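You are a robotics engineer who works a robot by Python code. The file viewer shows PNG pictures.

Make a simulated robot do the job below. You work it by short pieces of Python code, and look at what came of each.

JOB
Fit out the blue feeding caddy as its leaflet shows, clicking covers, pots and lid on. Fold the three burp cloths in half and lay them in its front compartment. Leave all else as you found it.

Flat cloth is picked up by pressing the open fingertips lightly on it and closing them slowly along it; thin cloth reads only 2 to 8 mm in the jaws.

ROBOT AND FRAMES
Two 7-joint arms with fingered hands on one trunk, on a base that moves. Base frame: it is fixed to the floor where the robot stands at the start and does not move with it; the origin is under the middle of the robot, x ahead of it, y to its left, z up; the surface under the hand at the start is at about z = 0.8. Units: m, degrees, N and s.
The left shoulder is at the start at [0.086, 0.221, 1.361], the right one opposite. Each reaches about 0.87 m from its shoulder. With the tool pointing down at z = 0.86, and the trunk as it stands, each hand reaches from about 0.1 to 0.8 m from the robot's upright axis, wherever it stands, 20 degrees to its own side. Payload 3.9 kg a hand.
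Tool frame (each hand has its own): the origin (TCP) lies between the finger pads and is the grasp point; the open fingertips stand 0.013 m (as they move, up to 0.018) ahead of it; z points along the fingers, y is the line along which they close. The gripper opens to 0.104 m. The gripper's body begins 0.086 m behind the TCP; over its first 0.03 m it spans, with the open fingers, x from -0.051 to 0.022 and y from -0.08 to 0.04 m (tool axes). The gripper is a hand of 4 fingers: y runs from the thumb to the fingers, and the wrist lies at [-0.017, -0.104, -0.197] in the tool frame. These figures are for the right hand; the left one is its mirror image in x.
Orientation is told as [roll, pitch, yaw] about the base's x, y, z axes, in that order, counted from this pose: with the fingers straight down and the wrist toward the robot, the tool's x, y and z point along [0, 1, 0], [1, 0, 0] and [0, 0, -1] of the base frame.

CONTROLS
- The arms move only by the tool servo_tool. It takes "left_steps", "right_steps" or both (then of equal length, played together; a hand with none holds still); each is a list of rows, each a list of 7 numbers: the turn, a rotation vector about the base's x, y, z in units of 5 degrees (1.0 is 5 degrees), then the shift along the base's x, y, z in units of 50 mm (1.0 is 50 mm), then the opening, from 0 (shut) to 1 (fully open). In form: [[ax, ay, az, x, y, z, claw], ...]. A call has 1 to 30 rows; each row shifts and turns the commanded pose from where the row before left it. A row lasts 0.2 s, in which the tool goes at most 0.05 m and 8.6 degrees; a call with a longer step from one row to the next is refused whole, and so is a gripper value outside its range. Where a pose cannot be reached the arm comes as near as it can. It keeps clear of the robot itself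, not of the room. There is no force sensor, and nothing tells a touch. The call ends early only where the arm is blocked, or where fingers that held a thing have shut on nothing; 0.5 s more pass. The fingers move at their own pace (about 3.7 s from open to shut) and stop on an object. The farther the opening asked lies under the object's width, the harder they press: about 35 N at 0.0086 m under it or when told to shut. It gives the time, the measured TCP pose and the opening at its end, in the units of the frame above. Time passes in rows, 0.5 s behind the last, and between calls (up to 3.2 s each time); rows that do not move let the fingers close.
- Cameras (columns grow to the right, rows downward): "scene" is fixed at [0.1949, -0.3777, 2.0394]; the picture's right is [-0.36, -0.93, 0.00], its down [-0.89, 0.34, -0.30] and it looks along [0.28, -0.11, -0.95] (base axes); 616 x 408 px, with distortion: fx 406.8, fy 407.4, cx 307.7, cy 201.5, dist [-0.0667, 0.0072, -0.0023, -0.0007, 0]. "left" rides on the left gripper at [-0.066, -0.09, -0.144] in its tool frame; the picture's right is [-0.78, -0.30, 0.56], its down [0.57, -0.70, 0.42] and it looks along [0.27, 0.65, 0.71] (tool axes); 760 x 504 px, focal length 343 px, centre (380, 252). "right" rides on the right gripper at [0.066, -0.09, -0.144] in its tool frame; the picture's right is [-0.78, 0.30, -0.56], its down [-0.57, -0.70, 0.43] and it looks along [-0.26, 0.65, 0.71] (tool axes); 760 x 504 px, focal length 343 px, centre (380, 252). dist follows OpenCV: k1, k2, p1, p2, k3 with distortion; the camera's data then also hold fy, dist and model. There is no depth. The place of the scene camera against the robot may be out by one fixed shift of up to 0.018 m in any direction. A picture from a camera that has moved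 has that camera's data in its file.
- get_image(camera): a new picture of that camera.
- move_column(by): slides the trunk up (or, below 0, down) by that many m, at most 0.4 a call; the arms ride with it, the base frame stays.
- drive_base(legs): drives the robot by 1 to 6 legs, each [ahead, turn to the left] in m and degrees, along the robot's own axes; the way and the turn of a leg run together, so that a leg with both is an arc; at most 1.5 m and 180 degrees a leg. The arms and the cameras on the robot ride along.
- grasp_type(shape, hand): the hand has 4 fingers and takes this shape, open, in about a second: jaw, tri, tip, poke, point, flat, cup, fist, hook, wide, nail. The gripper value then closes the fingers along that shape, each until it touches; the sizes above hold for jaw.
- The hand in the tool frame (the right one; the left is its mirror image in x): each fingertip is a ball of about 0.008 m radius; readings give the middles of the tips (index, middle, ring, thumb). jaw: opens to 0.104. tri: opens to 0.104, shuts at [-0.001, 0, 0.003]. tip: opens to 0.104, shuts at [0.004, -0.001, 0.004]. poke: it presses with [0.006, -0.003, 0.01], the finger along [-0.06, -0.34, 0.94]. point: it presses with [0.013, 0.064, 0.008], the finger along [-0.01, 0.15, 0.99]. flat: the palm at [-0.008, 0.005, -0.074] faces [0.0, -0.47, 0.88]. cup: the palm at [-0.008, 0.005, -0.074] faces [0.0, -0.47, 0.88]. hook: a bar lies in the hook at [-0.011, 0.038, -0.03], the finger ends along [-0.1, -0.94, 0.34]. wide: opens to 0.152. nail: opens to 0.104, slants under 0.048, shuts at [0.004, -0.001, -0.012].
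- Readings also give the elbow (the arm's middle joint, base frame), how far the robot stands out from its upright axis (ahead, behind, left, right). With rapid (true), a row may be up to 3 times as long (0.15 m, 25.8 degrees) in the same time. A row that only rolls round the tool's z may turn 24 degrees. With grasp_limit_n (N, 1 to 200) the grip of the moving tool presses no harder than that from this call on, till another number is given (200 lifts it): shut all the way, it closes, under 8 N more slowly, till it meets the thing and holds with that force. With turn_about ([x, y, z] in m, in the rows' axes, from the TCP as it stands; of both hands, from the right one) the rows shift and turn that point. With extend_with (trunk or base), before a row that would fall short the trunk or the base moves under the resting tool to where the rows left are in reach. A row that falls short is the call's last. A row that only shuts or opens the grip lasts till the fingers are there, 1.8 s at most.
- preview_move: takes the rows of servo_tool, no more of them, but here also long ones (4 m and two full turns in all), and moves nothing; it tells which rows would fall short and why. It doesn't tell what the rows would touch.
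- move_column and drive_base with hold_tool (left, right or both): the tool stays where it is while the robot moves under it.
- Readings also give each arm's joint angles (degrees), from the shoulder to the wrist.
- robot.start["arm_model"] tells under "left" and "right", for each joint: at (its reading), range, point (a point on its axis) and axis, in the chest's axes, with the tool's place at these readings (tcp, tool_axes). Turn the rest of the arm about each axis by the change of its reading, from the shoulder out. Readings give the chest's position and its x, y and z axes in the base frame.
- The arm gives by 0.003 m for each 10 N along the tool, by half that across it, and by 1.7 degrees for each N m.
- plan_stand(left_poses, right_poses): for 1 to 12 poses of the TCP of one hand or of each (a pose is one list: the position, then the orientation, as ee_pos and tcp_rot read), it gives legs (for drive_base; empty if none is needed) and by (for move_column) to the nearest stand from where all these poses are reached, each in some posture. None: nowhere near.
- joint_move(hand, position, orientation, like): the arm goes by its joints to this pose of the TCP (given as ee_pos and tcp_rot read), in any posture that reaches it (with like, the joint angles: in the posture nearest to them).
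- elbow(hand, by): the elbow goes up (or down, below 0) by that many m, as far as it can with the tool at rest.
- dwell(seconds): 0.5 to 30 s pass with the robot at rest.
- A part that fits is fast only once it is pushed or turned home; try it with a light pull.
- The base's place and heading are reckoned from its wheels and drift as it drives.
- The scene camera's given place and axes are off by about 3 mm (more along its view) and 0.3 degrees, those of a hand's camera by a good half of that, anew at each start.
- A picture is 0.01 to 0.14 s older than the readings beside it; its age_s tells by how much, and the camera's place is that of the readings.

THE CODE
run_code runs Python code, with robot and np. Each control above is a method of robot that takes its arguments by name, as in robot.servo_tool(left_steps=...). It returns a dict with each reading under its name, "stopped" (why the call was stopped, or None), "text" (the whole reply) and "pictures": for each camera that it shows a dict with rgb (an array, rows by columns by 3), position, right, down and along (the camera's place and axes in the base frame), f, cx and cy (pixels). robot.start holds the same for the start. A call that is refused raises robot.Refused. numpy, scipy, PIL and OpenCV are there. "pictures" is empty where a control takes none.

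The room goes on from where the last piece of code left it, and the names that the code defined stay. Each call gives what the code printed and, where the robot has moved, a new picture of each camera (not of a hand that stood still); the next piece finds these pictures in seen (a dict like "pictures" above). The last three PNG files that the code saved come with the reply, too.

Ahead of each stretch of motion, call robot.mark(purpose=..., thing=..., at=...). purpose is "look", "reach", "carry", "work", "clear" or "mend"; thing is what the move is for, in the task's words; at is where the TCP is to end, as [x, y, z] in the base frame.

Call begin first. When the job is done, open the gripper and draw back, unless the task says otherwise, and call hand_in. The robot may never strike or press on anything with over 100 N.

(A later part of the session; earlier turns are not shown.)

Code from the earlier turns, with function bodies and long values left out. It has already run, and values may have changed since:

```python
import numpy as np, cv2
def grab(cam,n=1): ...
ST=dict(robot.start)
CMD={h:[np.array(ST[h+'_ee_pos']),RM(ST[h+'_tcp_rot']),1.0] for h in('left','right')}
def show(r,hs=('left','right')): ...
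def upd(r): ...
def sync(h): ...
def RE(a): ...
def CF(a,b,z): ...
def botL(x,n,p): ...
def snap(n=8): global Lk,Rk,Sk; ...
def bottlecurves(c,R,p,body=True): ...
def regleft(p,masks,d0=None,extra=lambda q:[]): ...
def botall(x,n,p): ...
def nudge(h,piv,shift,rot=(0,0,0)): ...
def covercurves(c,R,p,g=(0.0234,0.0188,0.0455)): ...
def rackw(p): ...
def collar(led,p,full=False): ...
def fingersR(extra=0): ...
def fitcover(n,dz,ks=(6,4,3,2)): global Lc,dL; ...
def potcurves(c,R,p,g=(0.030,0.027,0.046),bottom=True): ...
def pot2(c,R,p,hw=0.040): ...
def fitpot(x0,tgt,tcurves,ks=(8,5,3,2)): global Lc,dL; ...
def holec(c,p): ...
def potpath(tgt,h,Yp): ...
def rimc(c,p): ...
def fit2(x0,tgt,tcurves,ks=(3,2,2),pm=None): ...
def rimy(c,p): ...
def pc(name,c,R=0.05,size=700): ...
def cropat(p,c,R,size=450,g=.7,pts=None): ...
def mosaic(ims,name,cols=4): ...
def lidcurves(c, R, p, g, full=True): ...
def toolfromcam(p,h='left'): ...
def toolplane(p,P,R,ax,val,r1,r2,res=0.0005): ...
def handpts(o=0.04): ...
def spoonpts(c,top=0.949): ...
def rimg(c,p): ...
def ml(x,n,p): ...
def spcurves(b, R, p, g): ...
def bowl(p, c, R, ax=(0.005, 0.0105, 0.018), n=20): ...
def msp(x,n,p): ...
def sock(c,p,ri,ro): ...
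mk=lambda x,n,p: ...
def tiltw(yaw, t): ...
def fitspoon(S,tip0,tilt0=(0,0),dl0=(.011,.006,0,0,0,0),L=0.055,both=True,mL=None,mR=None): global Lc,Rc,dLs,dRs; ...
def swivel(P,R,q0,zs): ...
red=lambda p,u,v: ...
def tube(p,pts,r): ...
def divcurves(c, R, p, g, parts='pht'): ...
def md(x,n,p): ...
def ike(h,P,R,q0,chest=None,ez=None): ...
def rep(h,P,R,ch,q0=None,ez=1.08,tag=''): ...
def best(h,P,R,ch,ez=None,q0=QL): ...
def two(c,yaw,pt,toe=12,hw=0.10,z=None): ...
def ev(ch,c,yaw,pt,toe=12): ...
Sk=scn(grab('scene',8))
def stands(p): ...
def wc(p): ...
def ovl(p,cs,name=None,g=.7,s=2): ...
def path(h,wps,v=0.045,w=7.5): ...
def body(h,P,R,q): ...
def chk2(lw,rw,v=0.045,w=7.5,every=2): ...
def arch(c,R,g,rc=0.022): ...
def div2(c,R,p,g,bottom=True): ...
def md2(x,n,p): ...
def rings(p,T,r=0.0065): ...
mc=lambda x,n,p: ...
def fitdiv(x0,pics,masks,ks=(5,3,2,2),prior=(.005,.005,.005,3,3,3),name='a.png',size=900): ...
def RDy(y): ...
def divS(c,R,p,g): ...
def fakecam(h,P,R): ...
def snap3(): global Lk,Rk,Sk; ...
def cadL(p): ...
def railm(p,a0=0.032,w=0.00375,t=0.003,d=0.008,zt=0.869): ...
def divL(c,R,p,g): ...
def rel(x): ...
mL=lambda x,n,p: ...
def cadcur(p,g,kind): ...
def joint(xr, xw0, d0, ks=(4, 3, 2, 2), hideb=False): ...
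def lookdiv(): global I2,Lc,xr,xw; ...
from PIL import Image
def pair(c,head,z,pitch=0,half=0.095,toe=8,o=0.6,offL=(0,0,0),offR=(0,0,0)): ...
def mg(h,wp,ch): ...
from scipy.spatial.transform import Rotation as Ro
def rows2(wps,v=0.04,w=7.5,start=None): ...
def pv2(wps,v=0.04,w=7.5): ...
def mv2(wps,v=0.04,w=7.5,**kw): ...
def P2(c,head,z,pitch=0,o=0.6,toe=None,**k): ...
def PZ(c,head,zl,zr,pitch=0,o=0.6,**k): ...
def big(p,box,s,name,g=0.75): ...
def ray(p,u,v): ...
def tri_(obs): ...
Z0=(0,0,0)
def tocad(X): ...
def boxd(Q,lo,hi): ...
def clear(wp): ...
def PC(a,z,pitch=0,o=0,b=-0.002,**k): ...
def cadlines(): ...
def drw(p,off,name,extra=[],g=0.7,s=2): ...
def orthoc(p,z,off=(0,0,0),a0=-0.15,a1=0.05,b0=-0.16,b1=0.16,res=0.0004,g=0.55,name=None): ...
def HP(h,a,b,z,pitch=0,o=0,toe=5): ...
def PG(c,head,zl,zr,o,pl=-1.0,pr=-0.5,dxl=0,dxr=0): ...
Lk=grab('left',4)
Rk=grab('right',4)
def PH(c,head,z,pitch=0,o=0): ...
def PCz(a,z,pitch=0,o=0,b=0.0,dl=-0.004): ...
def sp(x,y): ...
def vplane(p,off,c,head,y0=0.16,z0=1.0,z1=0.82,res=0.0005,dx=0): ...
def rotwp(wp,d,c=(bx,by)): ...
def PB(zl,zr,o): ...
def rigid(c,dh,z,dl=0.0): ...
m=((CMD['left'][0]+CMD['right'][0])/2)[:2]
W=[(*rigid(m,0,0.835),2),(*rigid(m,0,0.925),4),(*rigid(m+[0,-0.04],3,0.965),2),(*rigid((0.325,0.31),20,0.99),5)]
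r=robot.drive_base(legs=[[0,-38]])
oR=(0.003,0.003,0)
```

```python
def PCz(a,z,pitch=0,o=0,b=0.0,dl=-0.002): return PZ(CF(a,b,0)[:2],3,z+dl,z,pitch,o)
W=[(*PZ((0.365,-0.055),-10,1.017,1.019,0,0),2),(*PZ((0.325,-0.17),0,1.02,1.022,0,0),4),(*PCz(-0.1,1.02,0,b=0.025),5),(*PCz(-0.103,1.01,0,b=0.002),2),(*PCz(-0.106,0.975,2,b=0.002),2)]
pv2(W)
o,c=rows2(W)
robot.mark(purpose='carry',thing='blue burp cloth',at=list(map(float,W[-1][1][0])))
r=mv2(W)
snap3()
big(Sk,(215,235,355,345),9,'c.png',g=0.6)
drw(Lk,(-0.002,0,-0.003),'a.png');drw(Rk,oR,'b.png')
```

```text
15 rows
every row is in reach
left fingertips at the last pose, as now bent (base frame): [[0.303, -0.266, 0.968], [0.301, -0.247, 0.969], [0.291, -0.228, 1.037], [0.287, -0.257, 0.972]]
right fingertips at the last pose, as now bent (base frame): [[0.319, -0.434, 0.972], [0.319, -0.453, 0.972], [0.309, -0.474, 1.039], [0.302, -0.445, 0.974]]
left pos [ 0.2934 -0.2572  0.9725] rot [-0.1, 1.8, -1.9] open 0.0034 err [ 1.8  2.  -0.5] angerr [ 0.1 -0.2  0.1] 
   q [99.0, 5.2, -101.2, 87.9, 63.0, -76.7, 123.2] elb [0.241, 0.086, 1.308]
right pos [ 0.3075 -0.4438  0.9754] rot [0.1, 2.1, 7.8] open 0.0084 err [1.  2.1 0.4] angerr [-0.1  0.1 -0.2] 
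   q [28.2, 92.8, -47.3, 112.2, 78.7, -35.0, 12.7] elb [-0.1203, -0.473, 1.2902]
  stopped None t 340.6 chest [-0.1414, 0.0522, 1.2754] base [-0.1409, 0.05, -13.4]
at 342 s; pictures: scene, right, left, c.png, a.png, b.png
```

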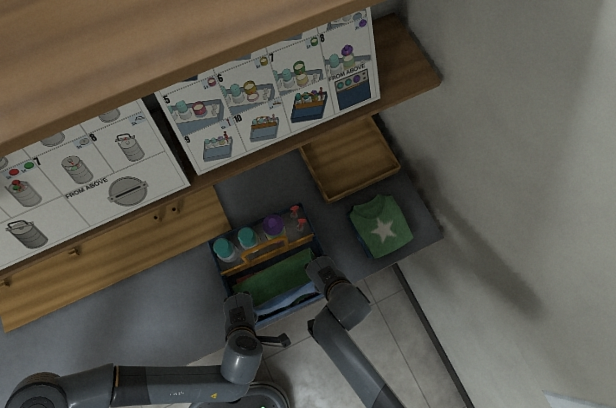

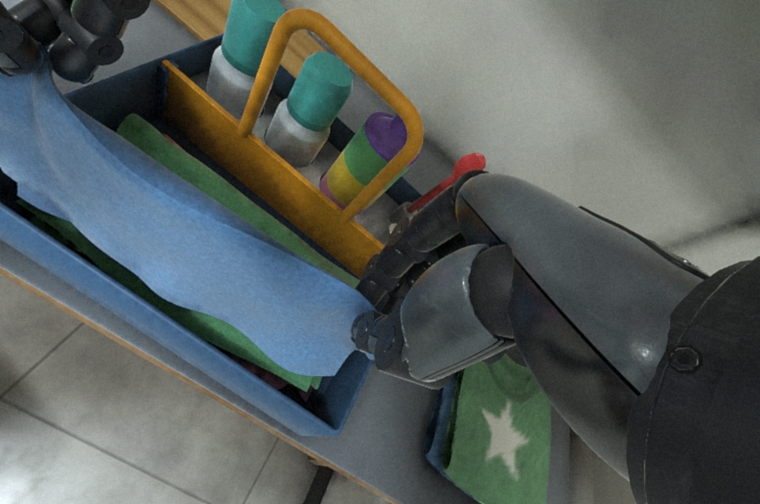

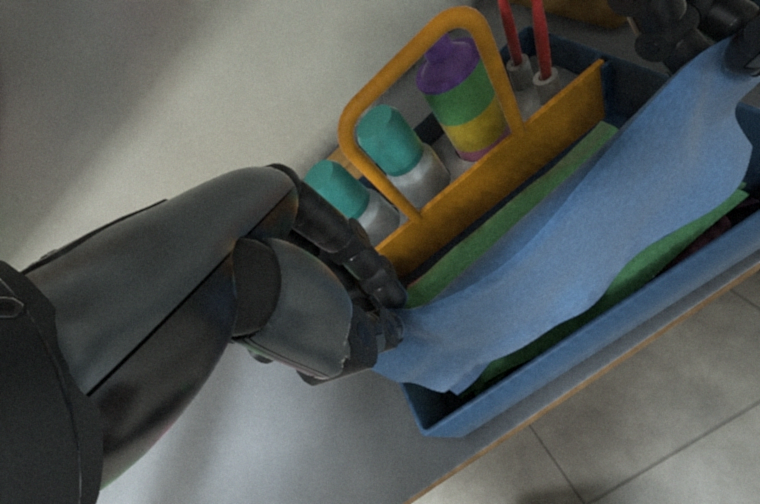

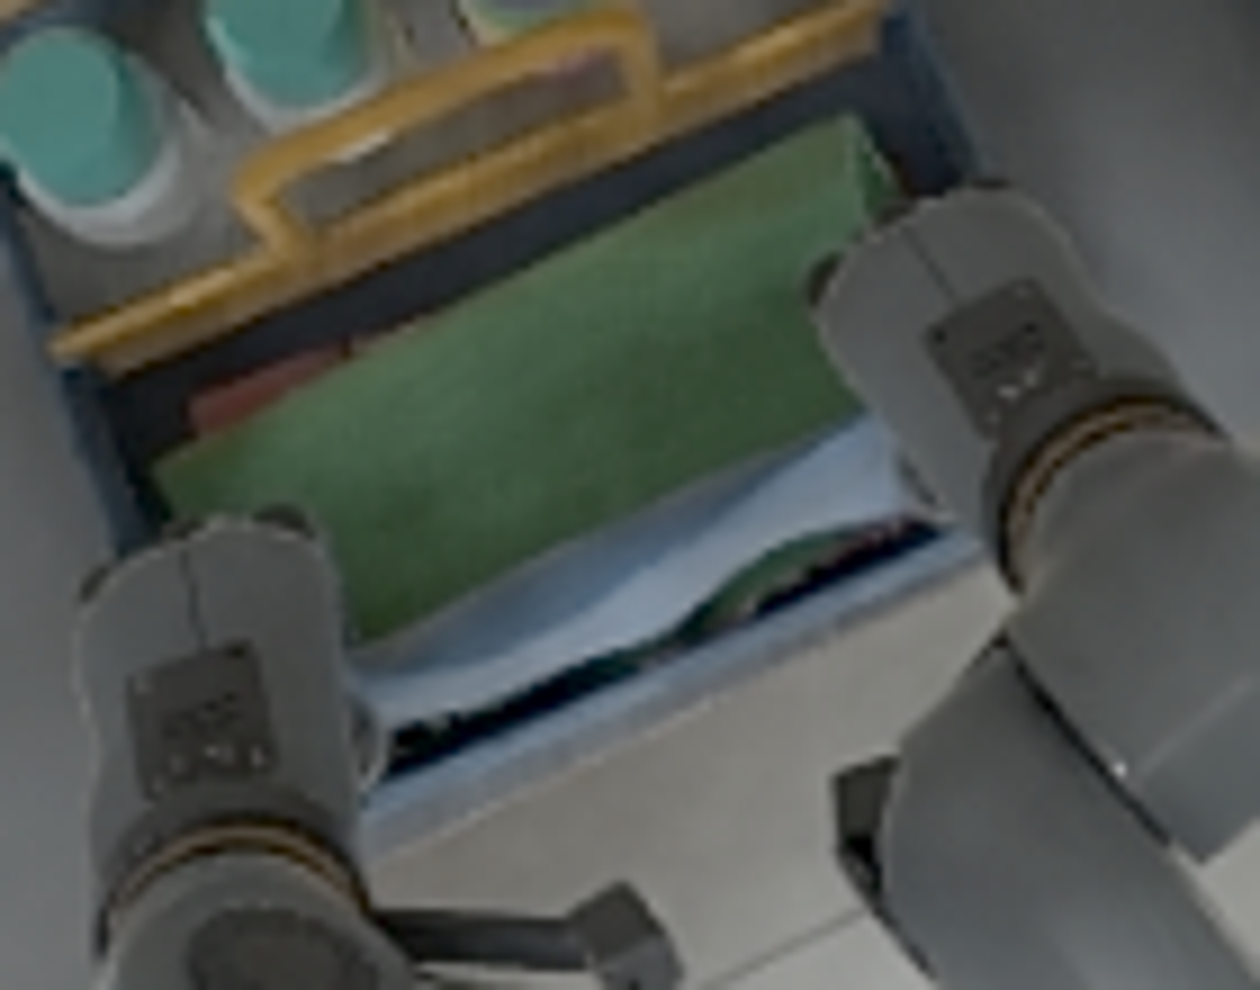

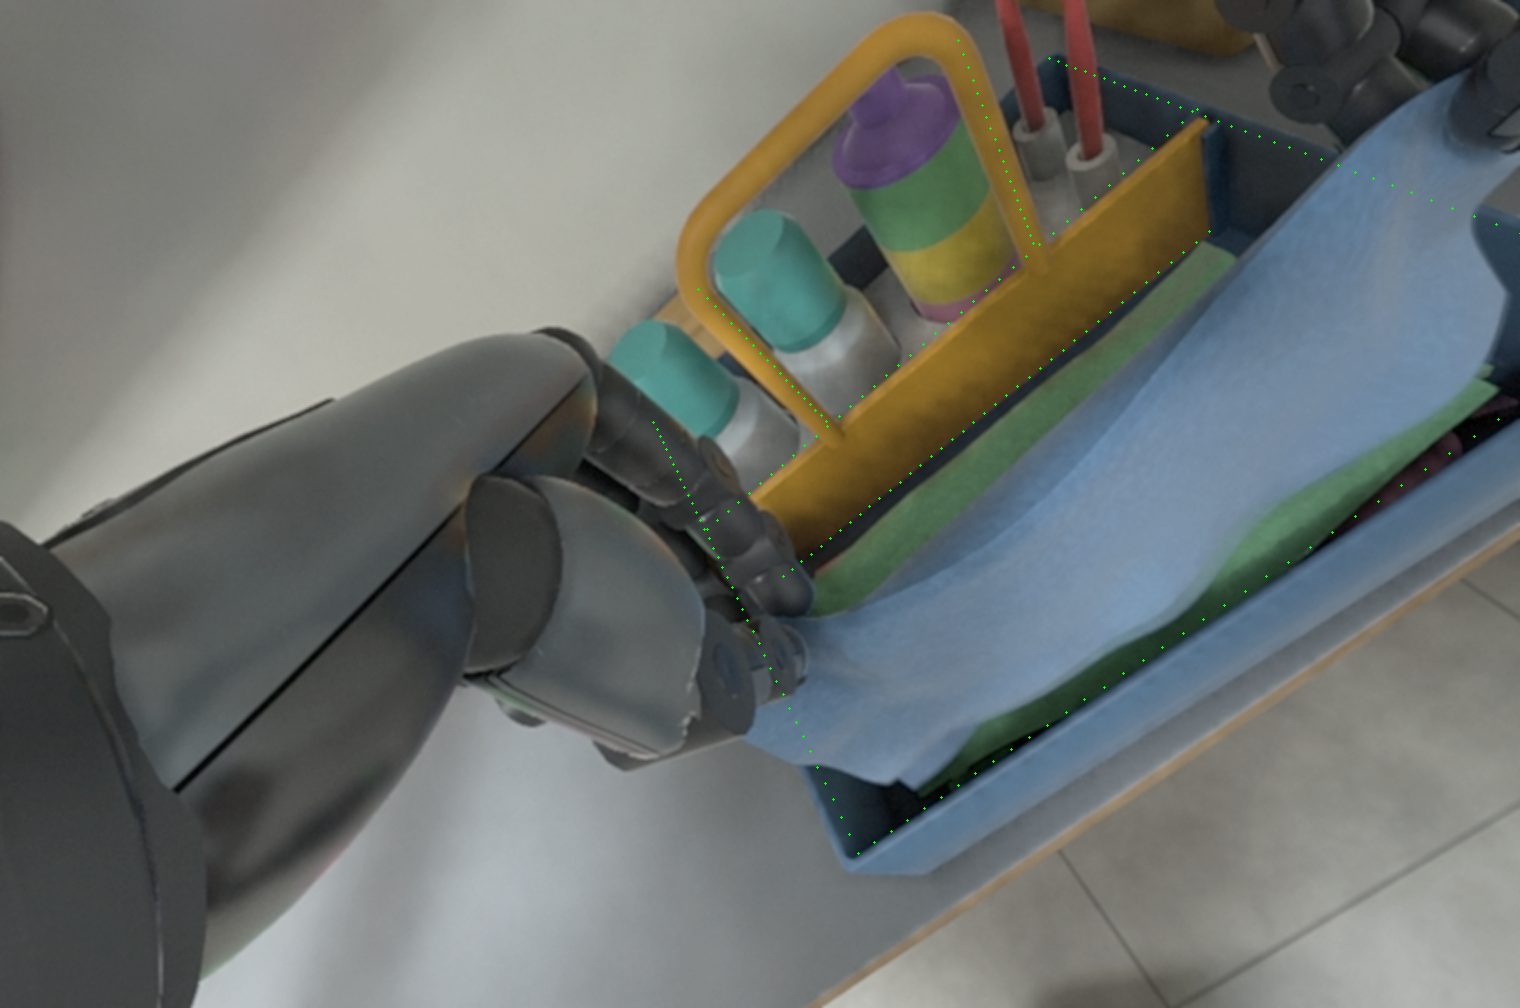

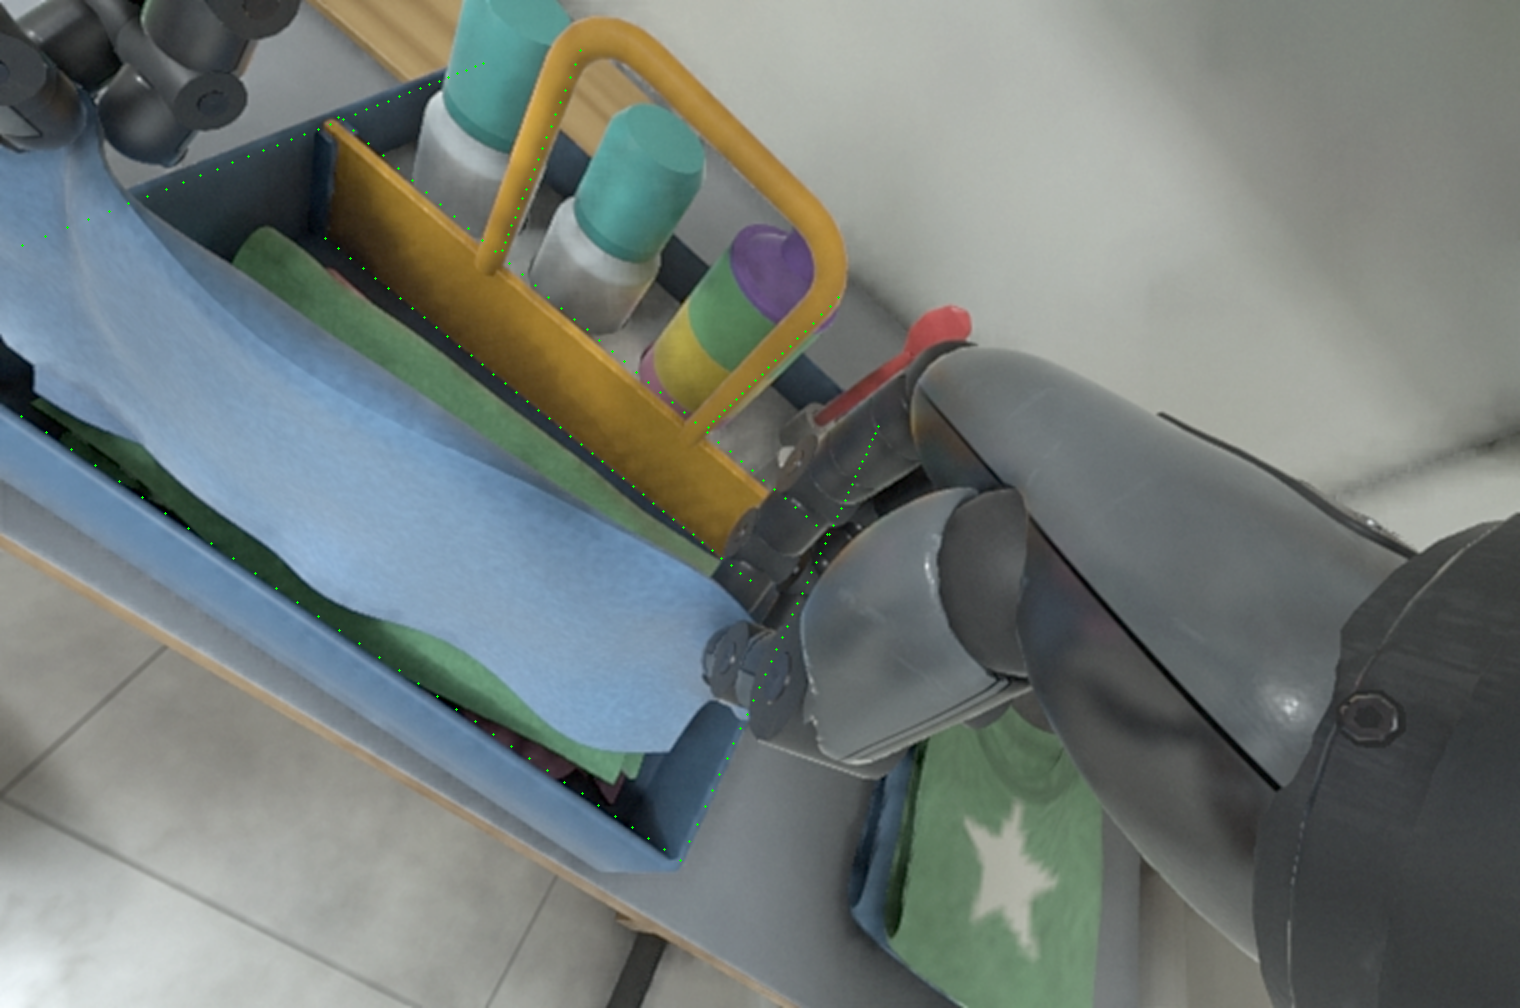

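```python
B=0.0
W=[(*PCz(-0.119,0.968,5,b=B),1),(*PCz(-0.119,0.95,6,b=B),2),(*PCz(-0.103,0.938,7,b=B),1),(*PCz(-0.08,0.928,8,b=B),2),(*PCz(-0.054,0.91,8,b=B),2),(*PCz(-0.037,0.886,8,b=B),2),(*PCz(-0.030,0.862,8,b=B),2)]
for w in W[4:]: print(clear(w))
pv2(W)
robot.mark(purpose='carry',thing='blue burp cloth',at=list(map(float,W[-1][1][0])))
r=mv2(W)
snap3()
Image.fromarray(np.hstack([orthoc(Lk,0.832,(-0.002,0,-0.003)),orthoc(Rk,0.832,oR)])).save('a.png')
```

```text
l: postL 27 wL 42 bottles 54 | r: postR 27 wR 43 spoons 44
l: postL 12 div 31 bottles 32 | r: postR 12 spoons 27 wR 32
l: postL 6 div 11 wL 15 | r: postR 6 div 12 wR 16
12 rows
every row is in reach
left fingertips at the last pose, as now bent (base frame): [[0.378, -0.264, 0.854], [0.377, -0.245, 0.855], [0.373, -0.225, 0.923], [0.363, -0.255, 0.859]]
right fingertips at the last pose, as now bent (base frame): [[0.394, -0.432, 0.858], [0.394, -0.452, 0.858], [0.391, -0.472, 0.926], [0.378, -0.442, 0.862]]
left pos [ 0.3687 -0.2557  0.8595] rot [-1.0, 7.9, -2.1] open 0.0034 err [ 1.1  1.5 -0.5] angerr [-0.3 -0.1 -0. ] 
   q [82.5, -2.7, -105.4, 59.5, 60.4, -62.1, 107.4] elb [0.2241, 0.0799, 1.2159]
right pos [ 0.3842 -0.4417  0.8627] rot [0.8, 8.0, 8.2] open 0.0084 err [1.7 2.2 0.7] angerr [0.1 0.  0.1] 
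   q [38.2, 63.6, -54.8, 81.9, 73.3, -42.9, 3.0] elb [-0.021, -0.441, 1.1841]
  stopped None t 344.8 chest [-0.1414, 0.0523, 1.276] base [-0.1409, 0.05, -13.4]
at 345 s; pictures: scene, right, left, a.png
```

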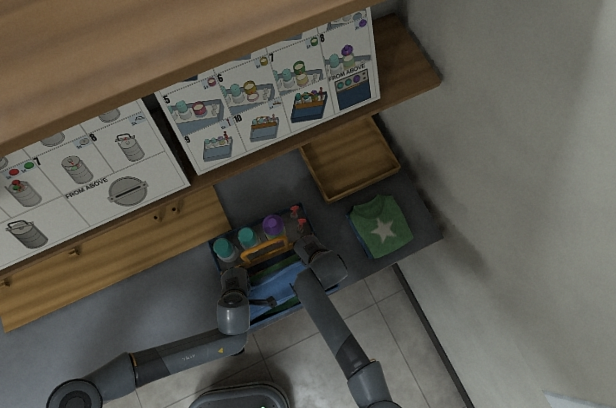

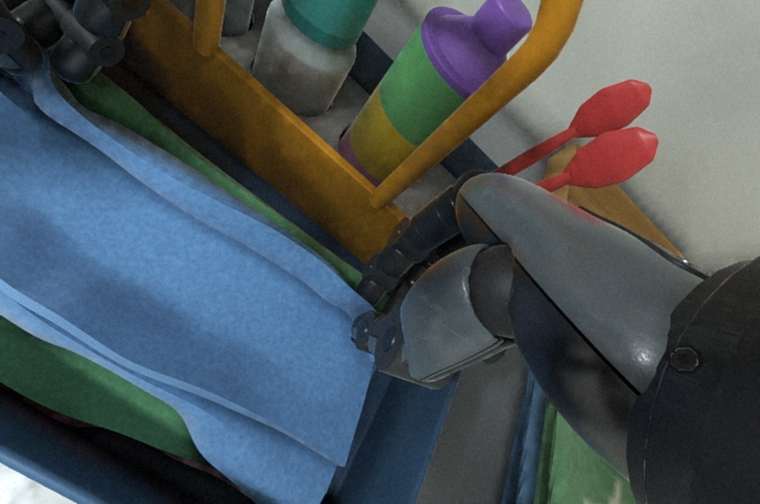

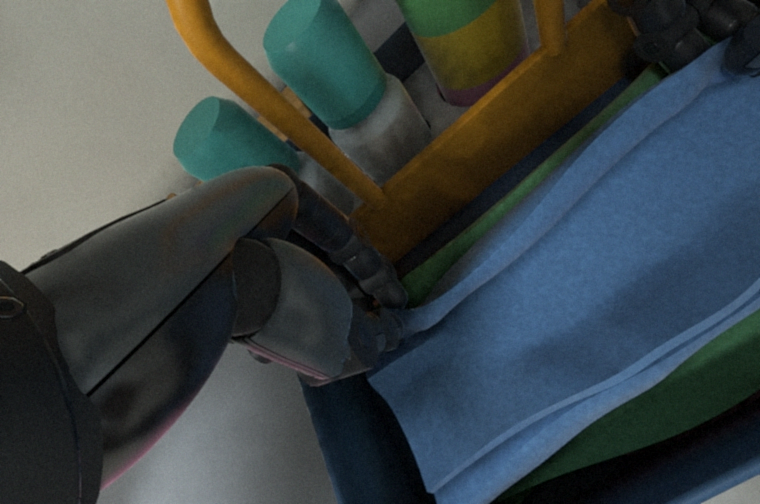

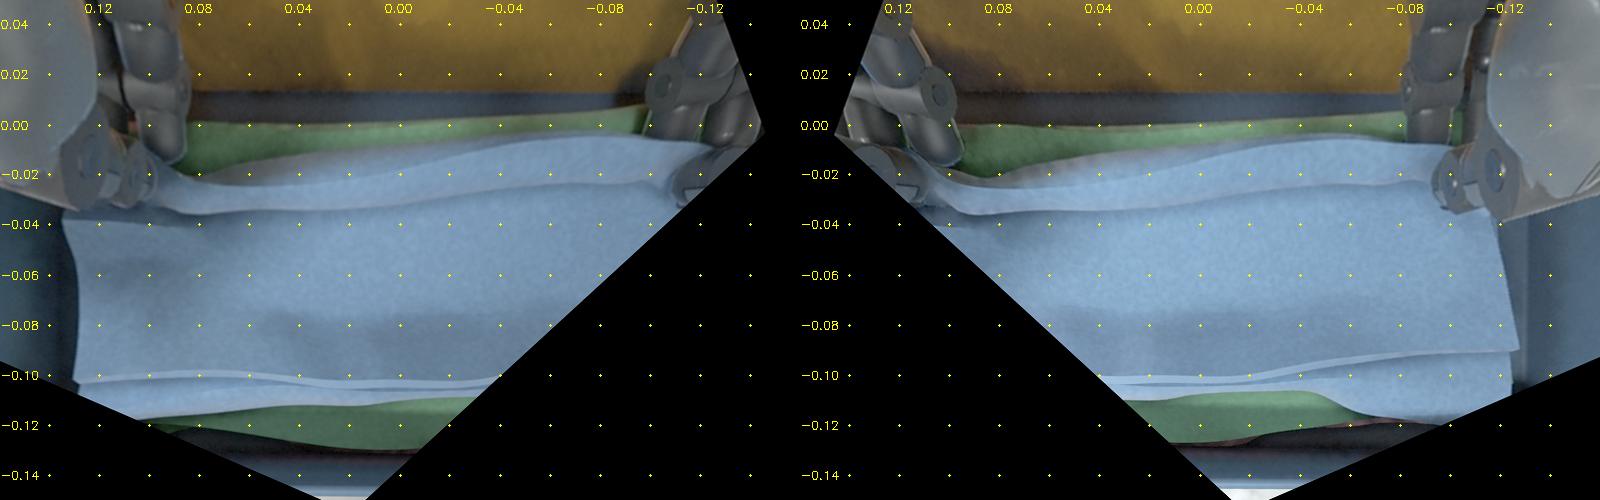

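```python
Lk=grab('left',4);Rk=grab('right',4)
big(Lk,(350,200,760,504),3,'a.png',g=0.5);big(Rk,(0,200,410,504),3,'b.png',g=0.5)
def stereo(z): return np.hstack([orthoc(Lk,z,(-0.002,0,-0.003),a0=-0.14,a1=-0.06,b0=-0.06,b1=0.08,res=0.0002),orthoc(Rk,z,oR,a0=-0.14,a1=-0.06,b0=-0.06,b1=0.08,res=0.0002)])
Image.fromarray(np.vstack([stereo(0.83),stereo(0.85)])).save('c.png')
```

```text
at 345 s; pictures: a.png, b.png, c.png
```

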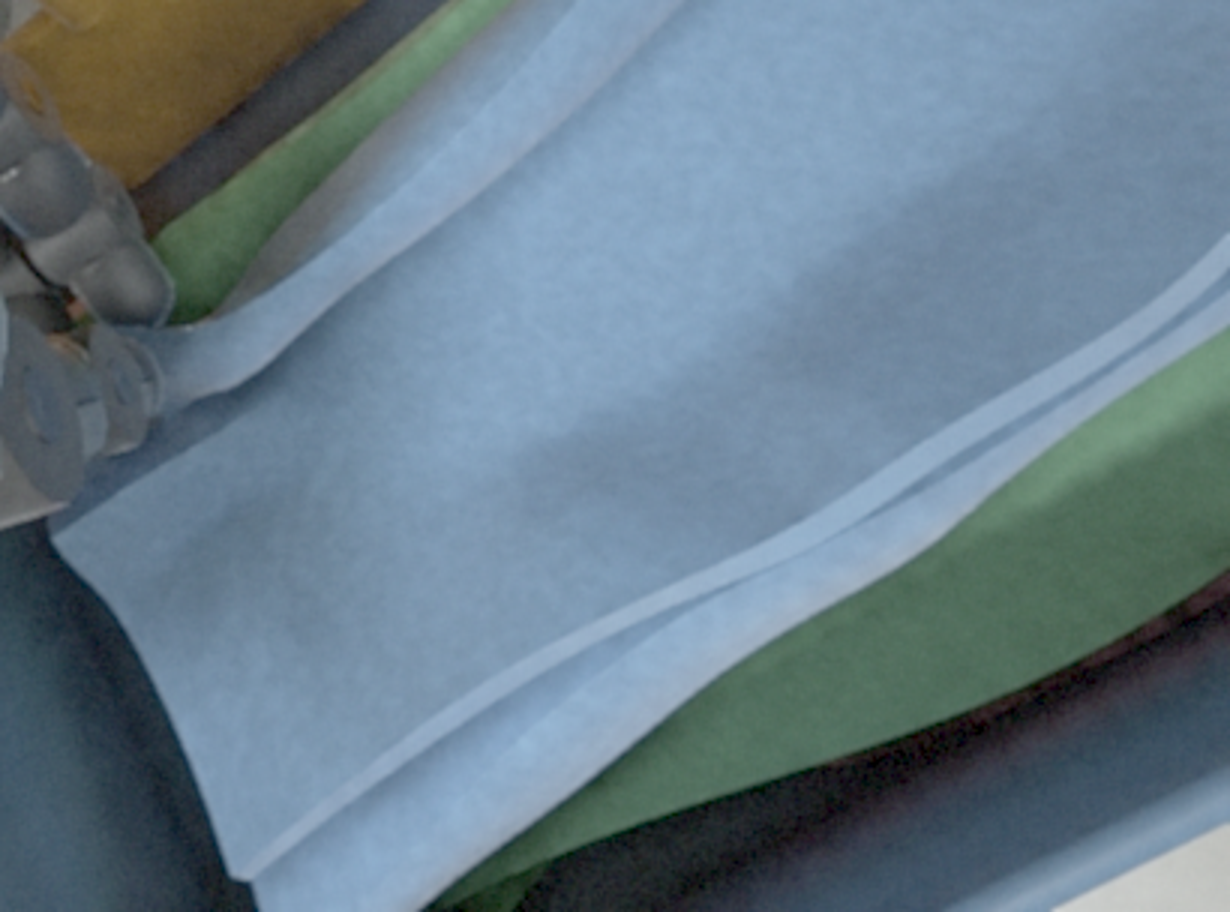

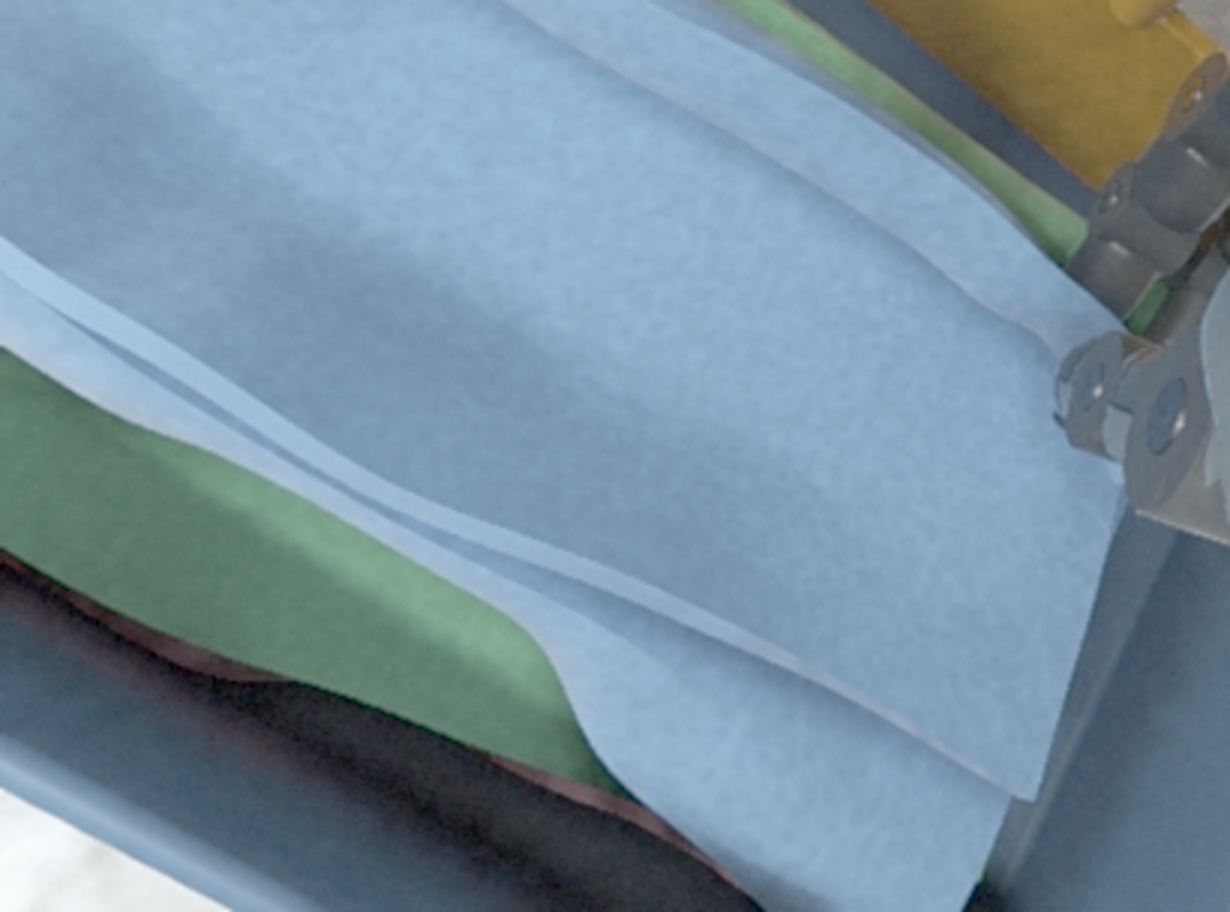

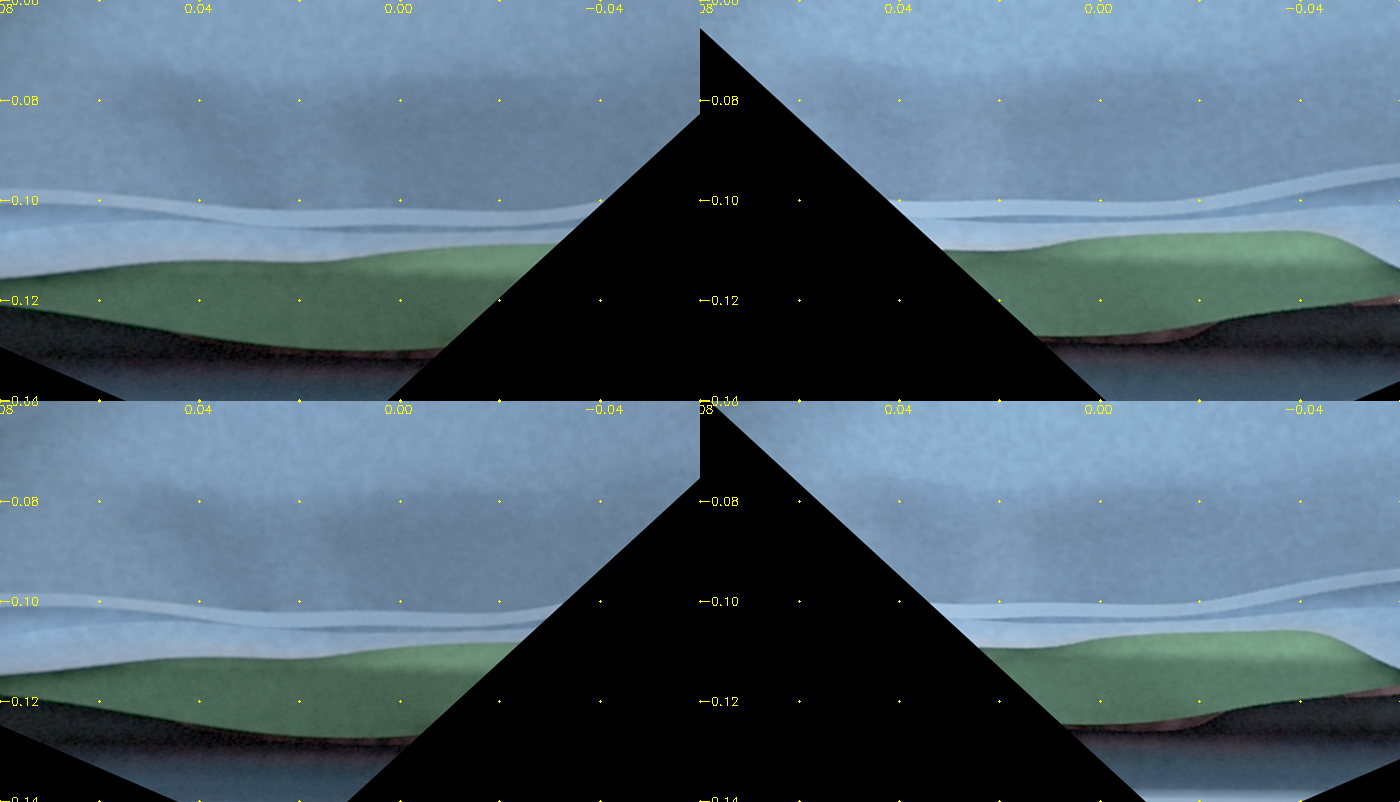

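```python
W=[(*PCz(-0.05,0.915,8),2),(*PCz(-0.09,0.965,6),2),(*PCz(-0.112,0.992,5),2),(*PCz(-0.122,0.992,5),1)]
robot.mark(purpose='mend',thing='blue burp cloth',at=list(map(float,W[-1][1][0])))
r=mv2(W)
snap3()
big(Sk,(215,235,355,345),9,'c.png',g=0.6);big(Lk,(330,20,760,440),3,'a.png',g=0.5);big(Rk,(0,20,430,430),3,'b.png',g=0.5)
```

```text
left pos [ 0.2764 -0.2603  0.9901] rot [-0.4, 5.3, -2.1] open 0.0034 err [0.7 1.7 0.1] angerr [ 0.   0.3 -0.1] 
   q [96.0, 6.5, -94.9, 89.5, 63.1, -80.9, 120.2] elb [0.246, 0.0942, 1.2981]
right pos [ 0.2912 -0.4469  0.9929] rot [0.3, 5.3, 8.0] open 0.0084 err [0.6 1.9 0.9] angerr [-0.2  0.3 -0. ] 
   q [27.1, 95.7, -43.7, 113.9, 84.0, -39.7, 10.2] elb [-0.128, -0.472, 1.304]
  stopped None t 347.2 chest [-0.1417, 0.0521, 1.2755] base [-0.1409, 0.05, -13.4]
at 349 s; pictures: scene, right, left, c.png, a.png, b.png
```

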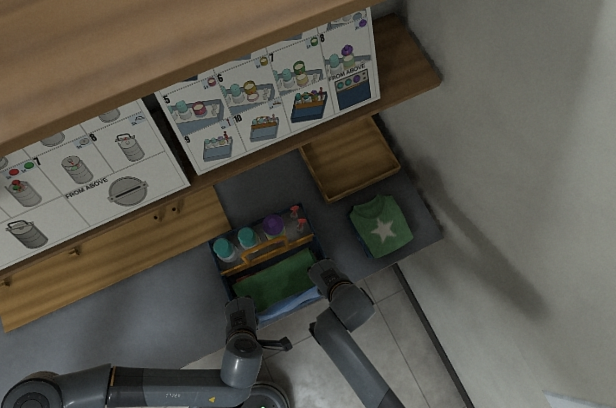

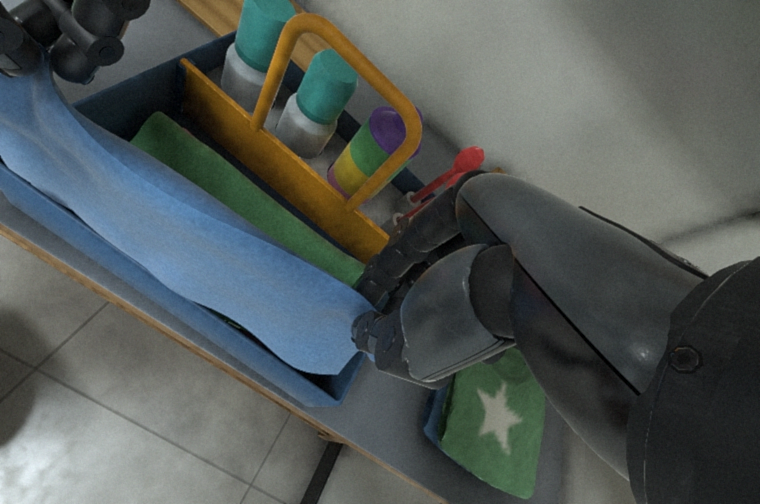

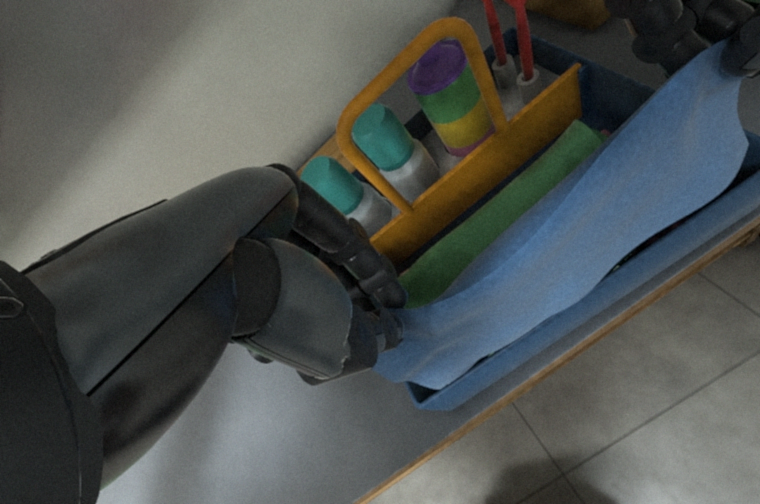

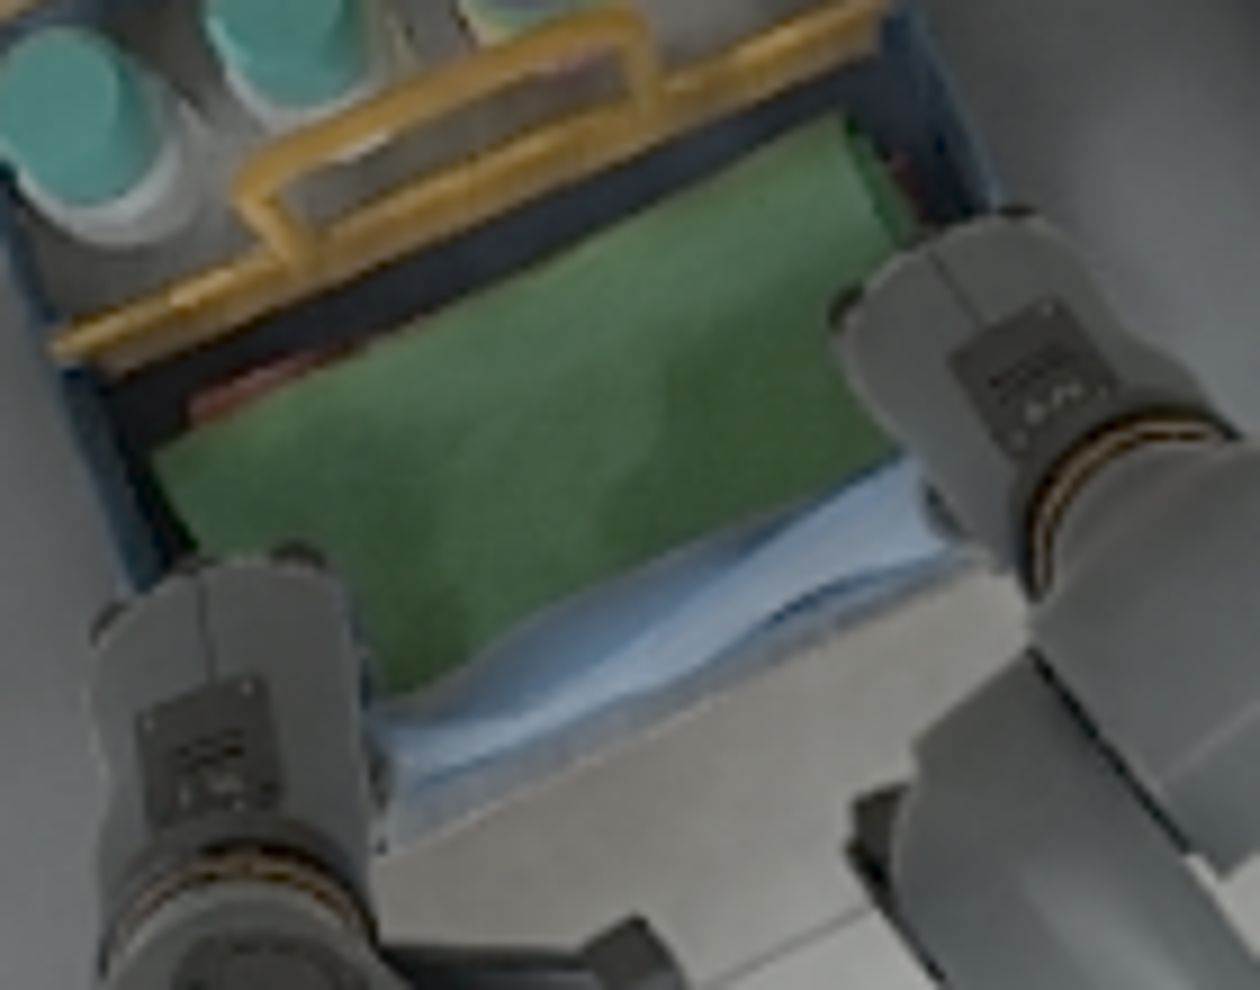

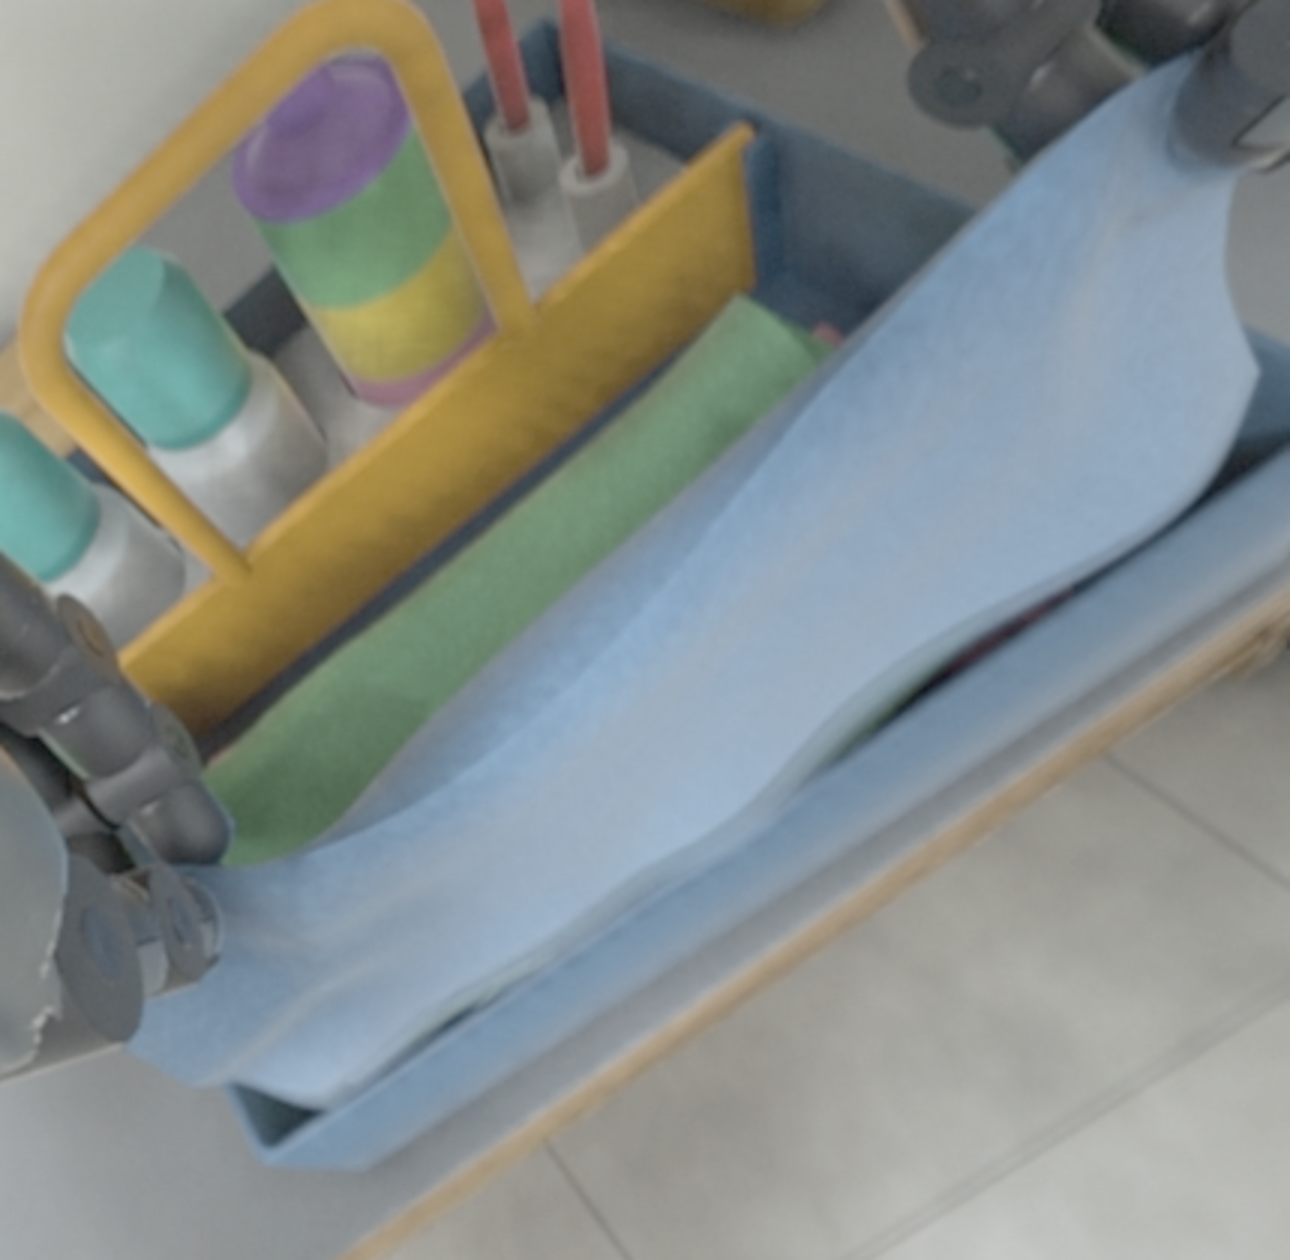

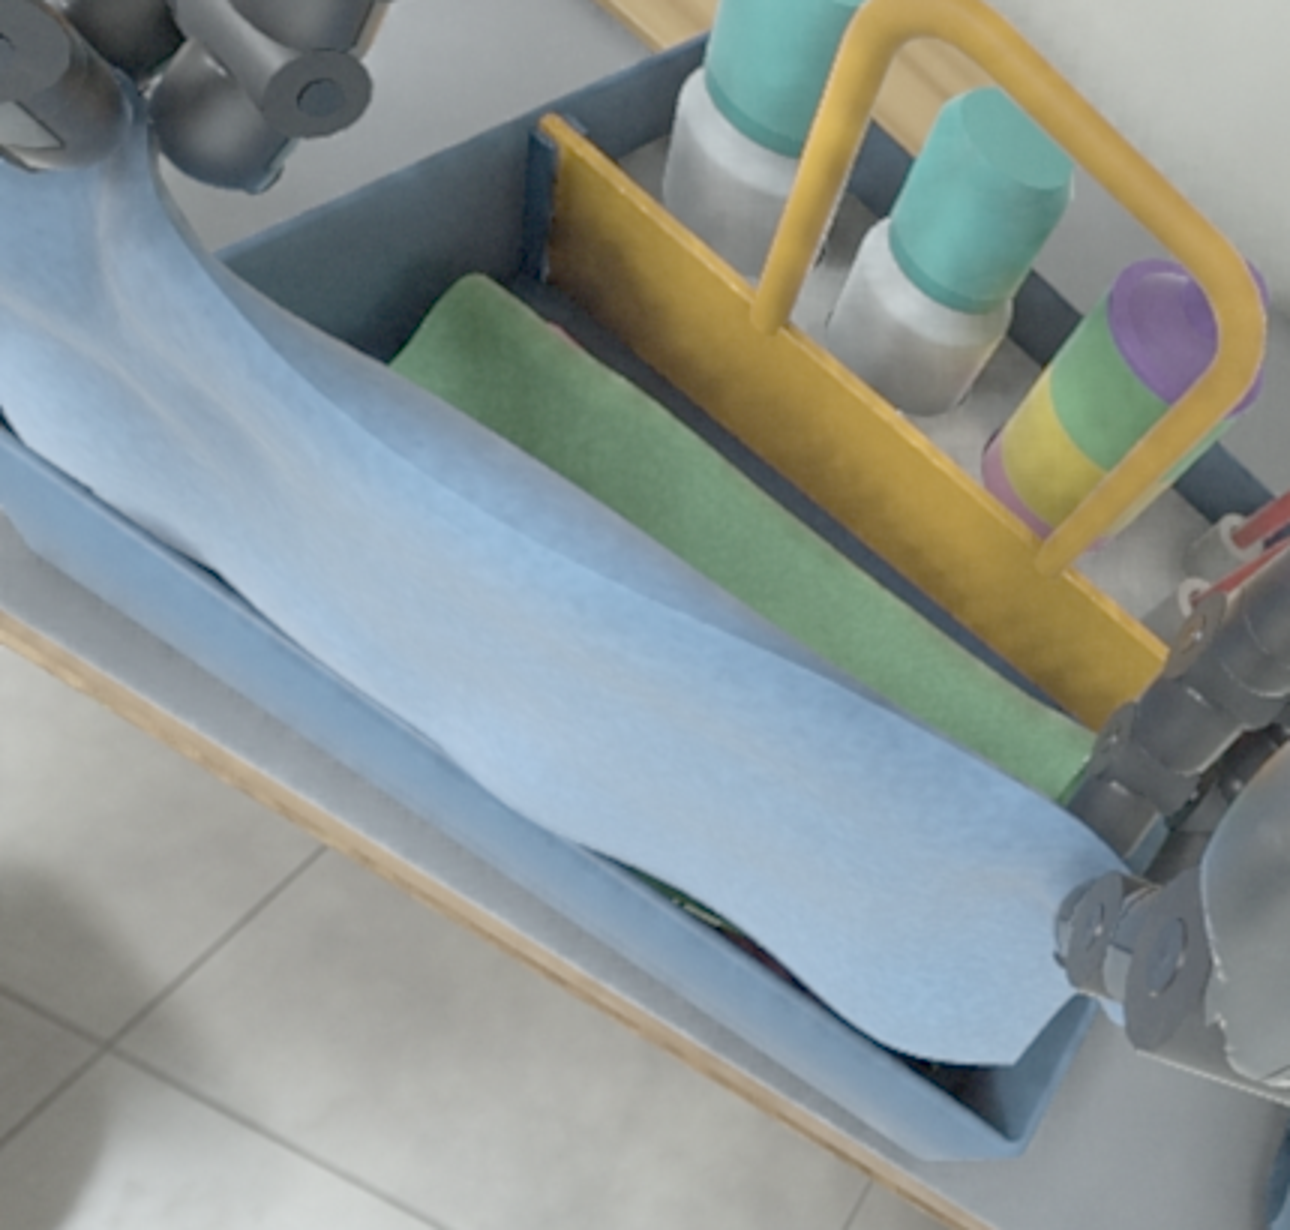

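```python
def PT(a,z,pitch,dr): # left at z, right dr lower
    return PZ(CF(a,0.0,0)[:2],3,z-0.002,z-dr,pitch,0)
W=[(*PT(-0.115,0.977,7,0.008),1),(*PT(-0.117,0.961,8,0.011),2),(*PT(-0.098,0.957,8,0.011),1),(*PT(-0.075,0.949,8,0.011),2),(*PT(-0.054,0.932,8,0.010),2),(*PT(-0.044,0.914,8,0.008),1)]
robot.mark(purpose='carry',thing='blue burp cloth',at=list(map(float,PCz(-0.03,0.864,8)[1][0])))
r=mv2(W)
snap3()
big(Lk,(330,20,760,504),3,'a.png',g=0.5);big(Rk,(0,20,430,504),3,'b.png',g=0.5)
Image.fromarray(np.hstack([orthoc(Lk,0.835,(-0.002,0,-0.003)),orthoc(Rk,0.835,oR)])).save('c.png')
```

```text
left pos [ 0.355  -0.2568  0.9114] rot [-0.8, 8.0, -2.2] open 0.0034 err [ 1.4  1.1 -0.6] angerr [-0.1  0.  -0.1] 
   q [87.4, 2.7, -100.8, 70.3, 61.2, -68.1, 109.3] elb [0.2399, 0.0919, 1.2479]
right pos [ 0.3698 -0.4426  0.9064] rot [0.6, 8.1, 8.0] open 0.0084 err [1.3 2.1 0.4] angerr [-0.1  0.1 -0. ] 
   q [37.8, 70.8, -53.0, 90.8, 74.4, -45.5, 6.5] elb [-0.0419, -0.4562, 1.2109]
  stopped None t 351.8 chest [-0.1414, 0.052, 1.2761] base [-0.1409, 0.05, -13.4]
at 352 s; pictures: scene, right, left, a.png, b.png, c.png
```

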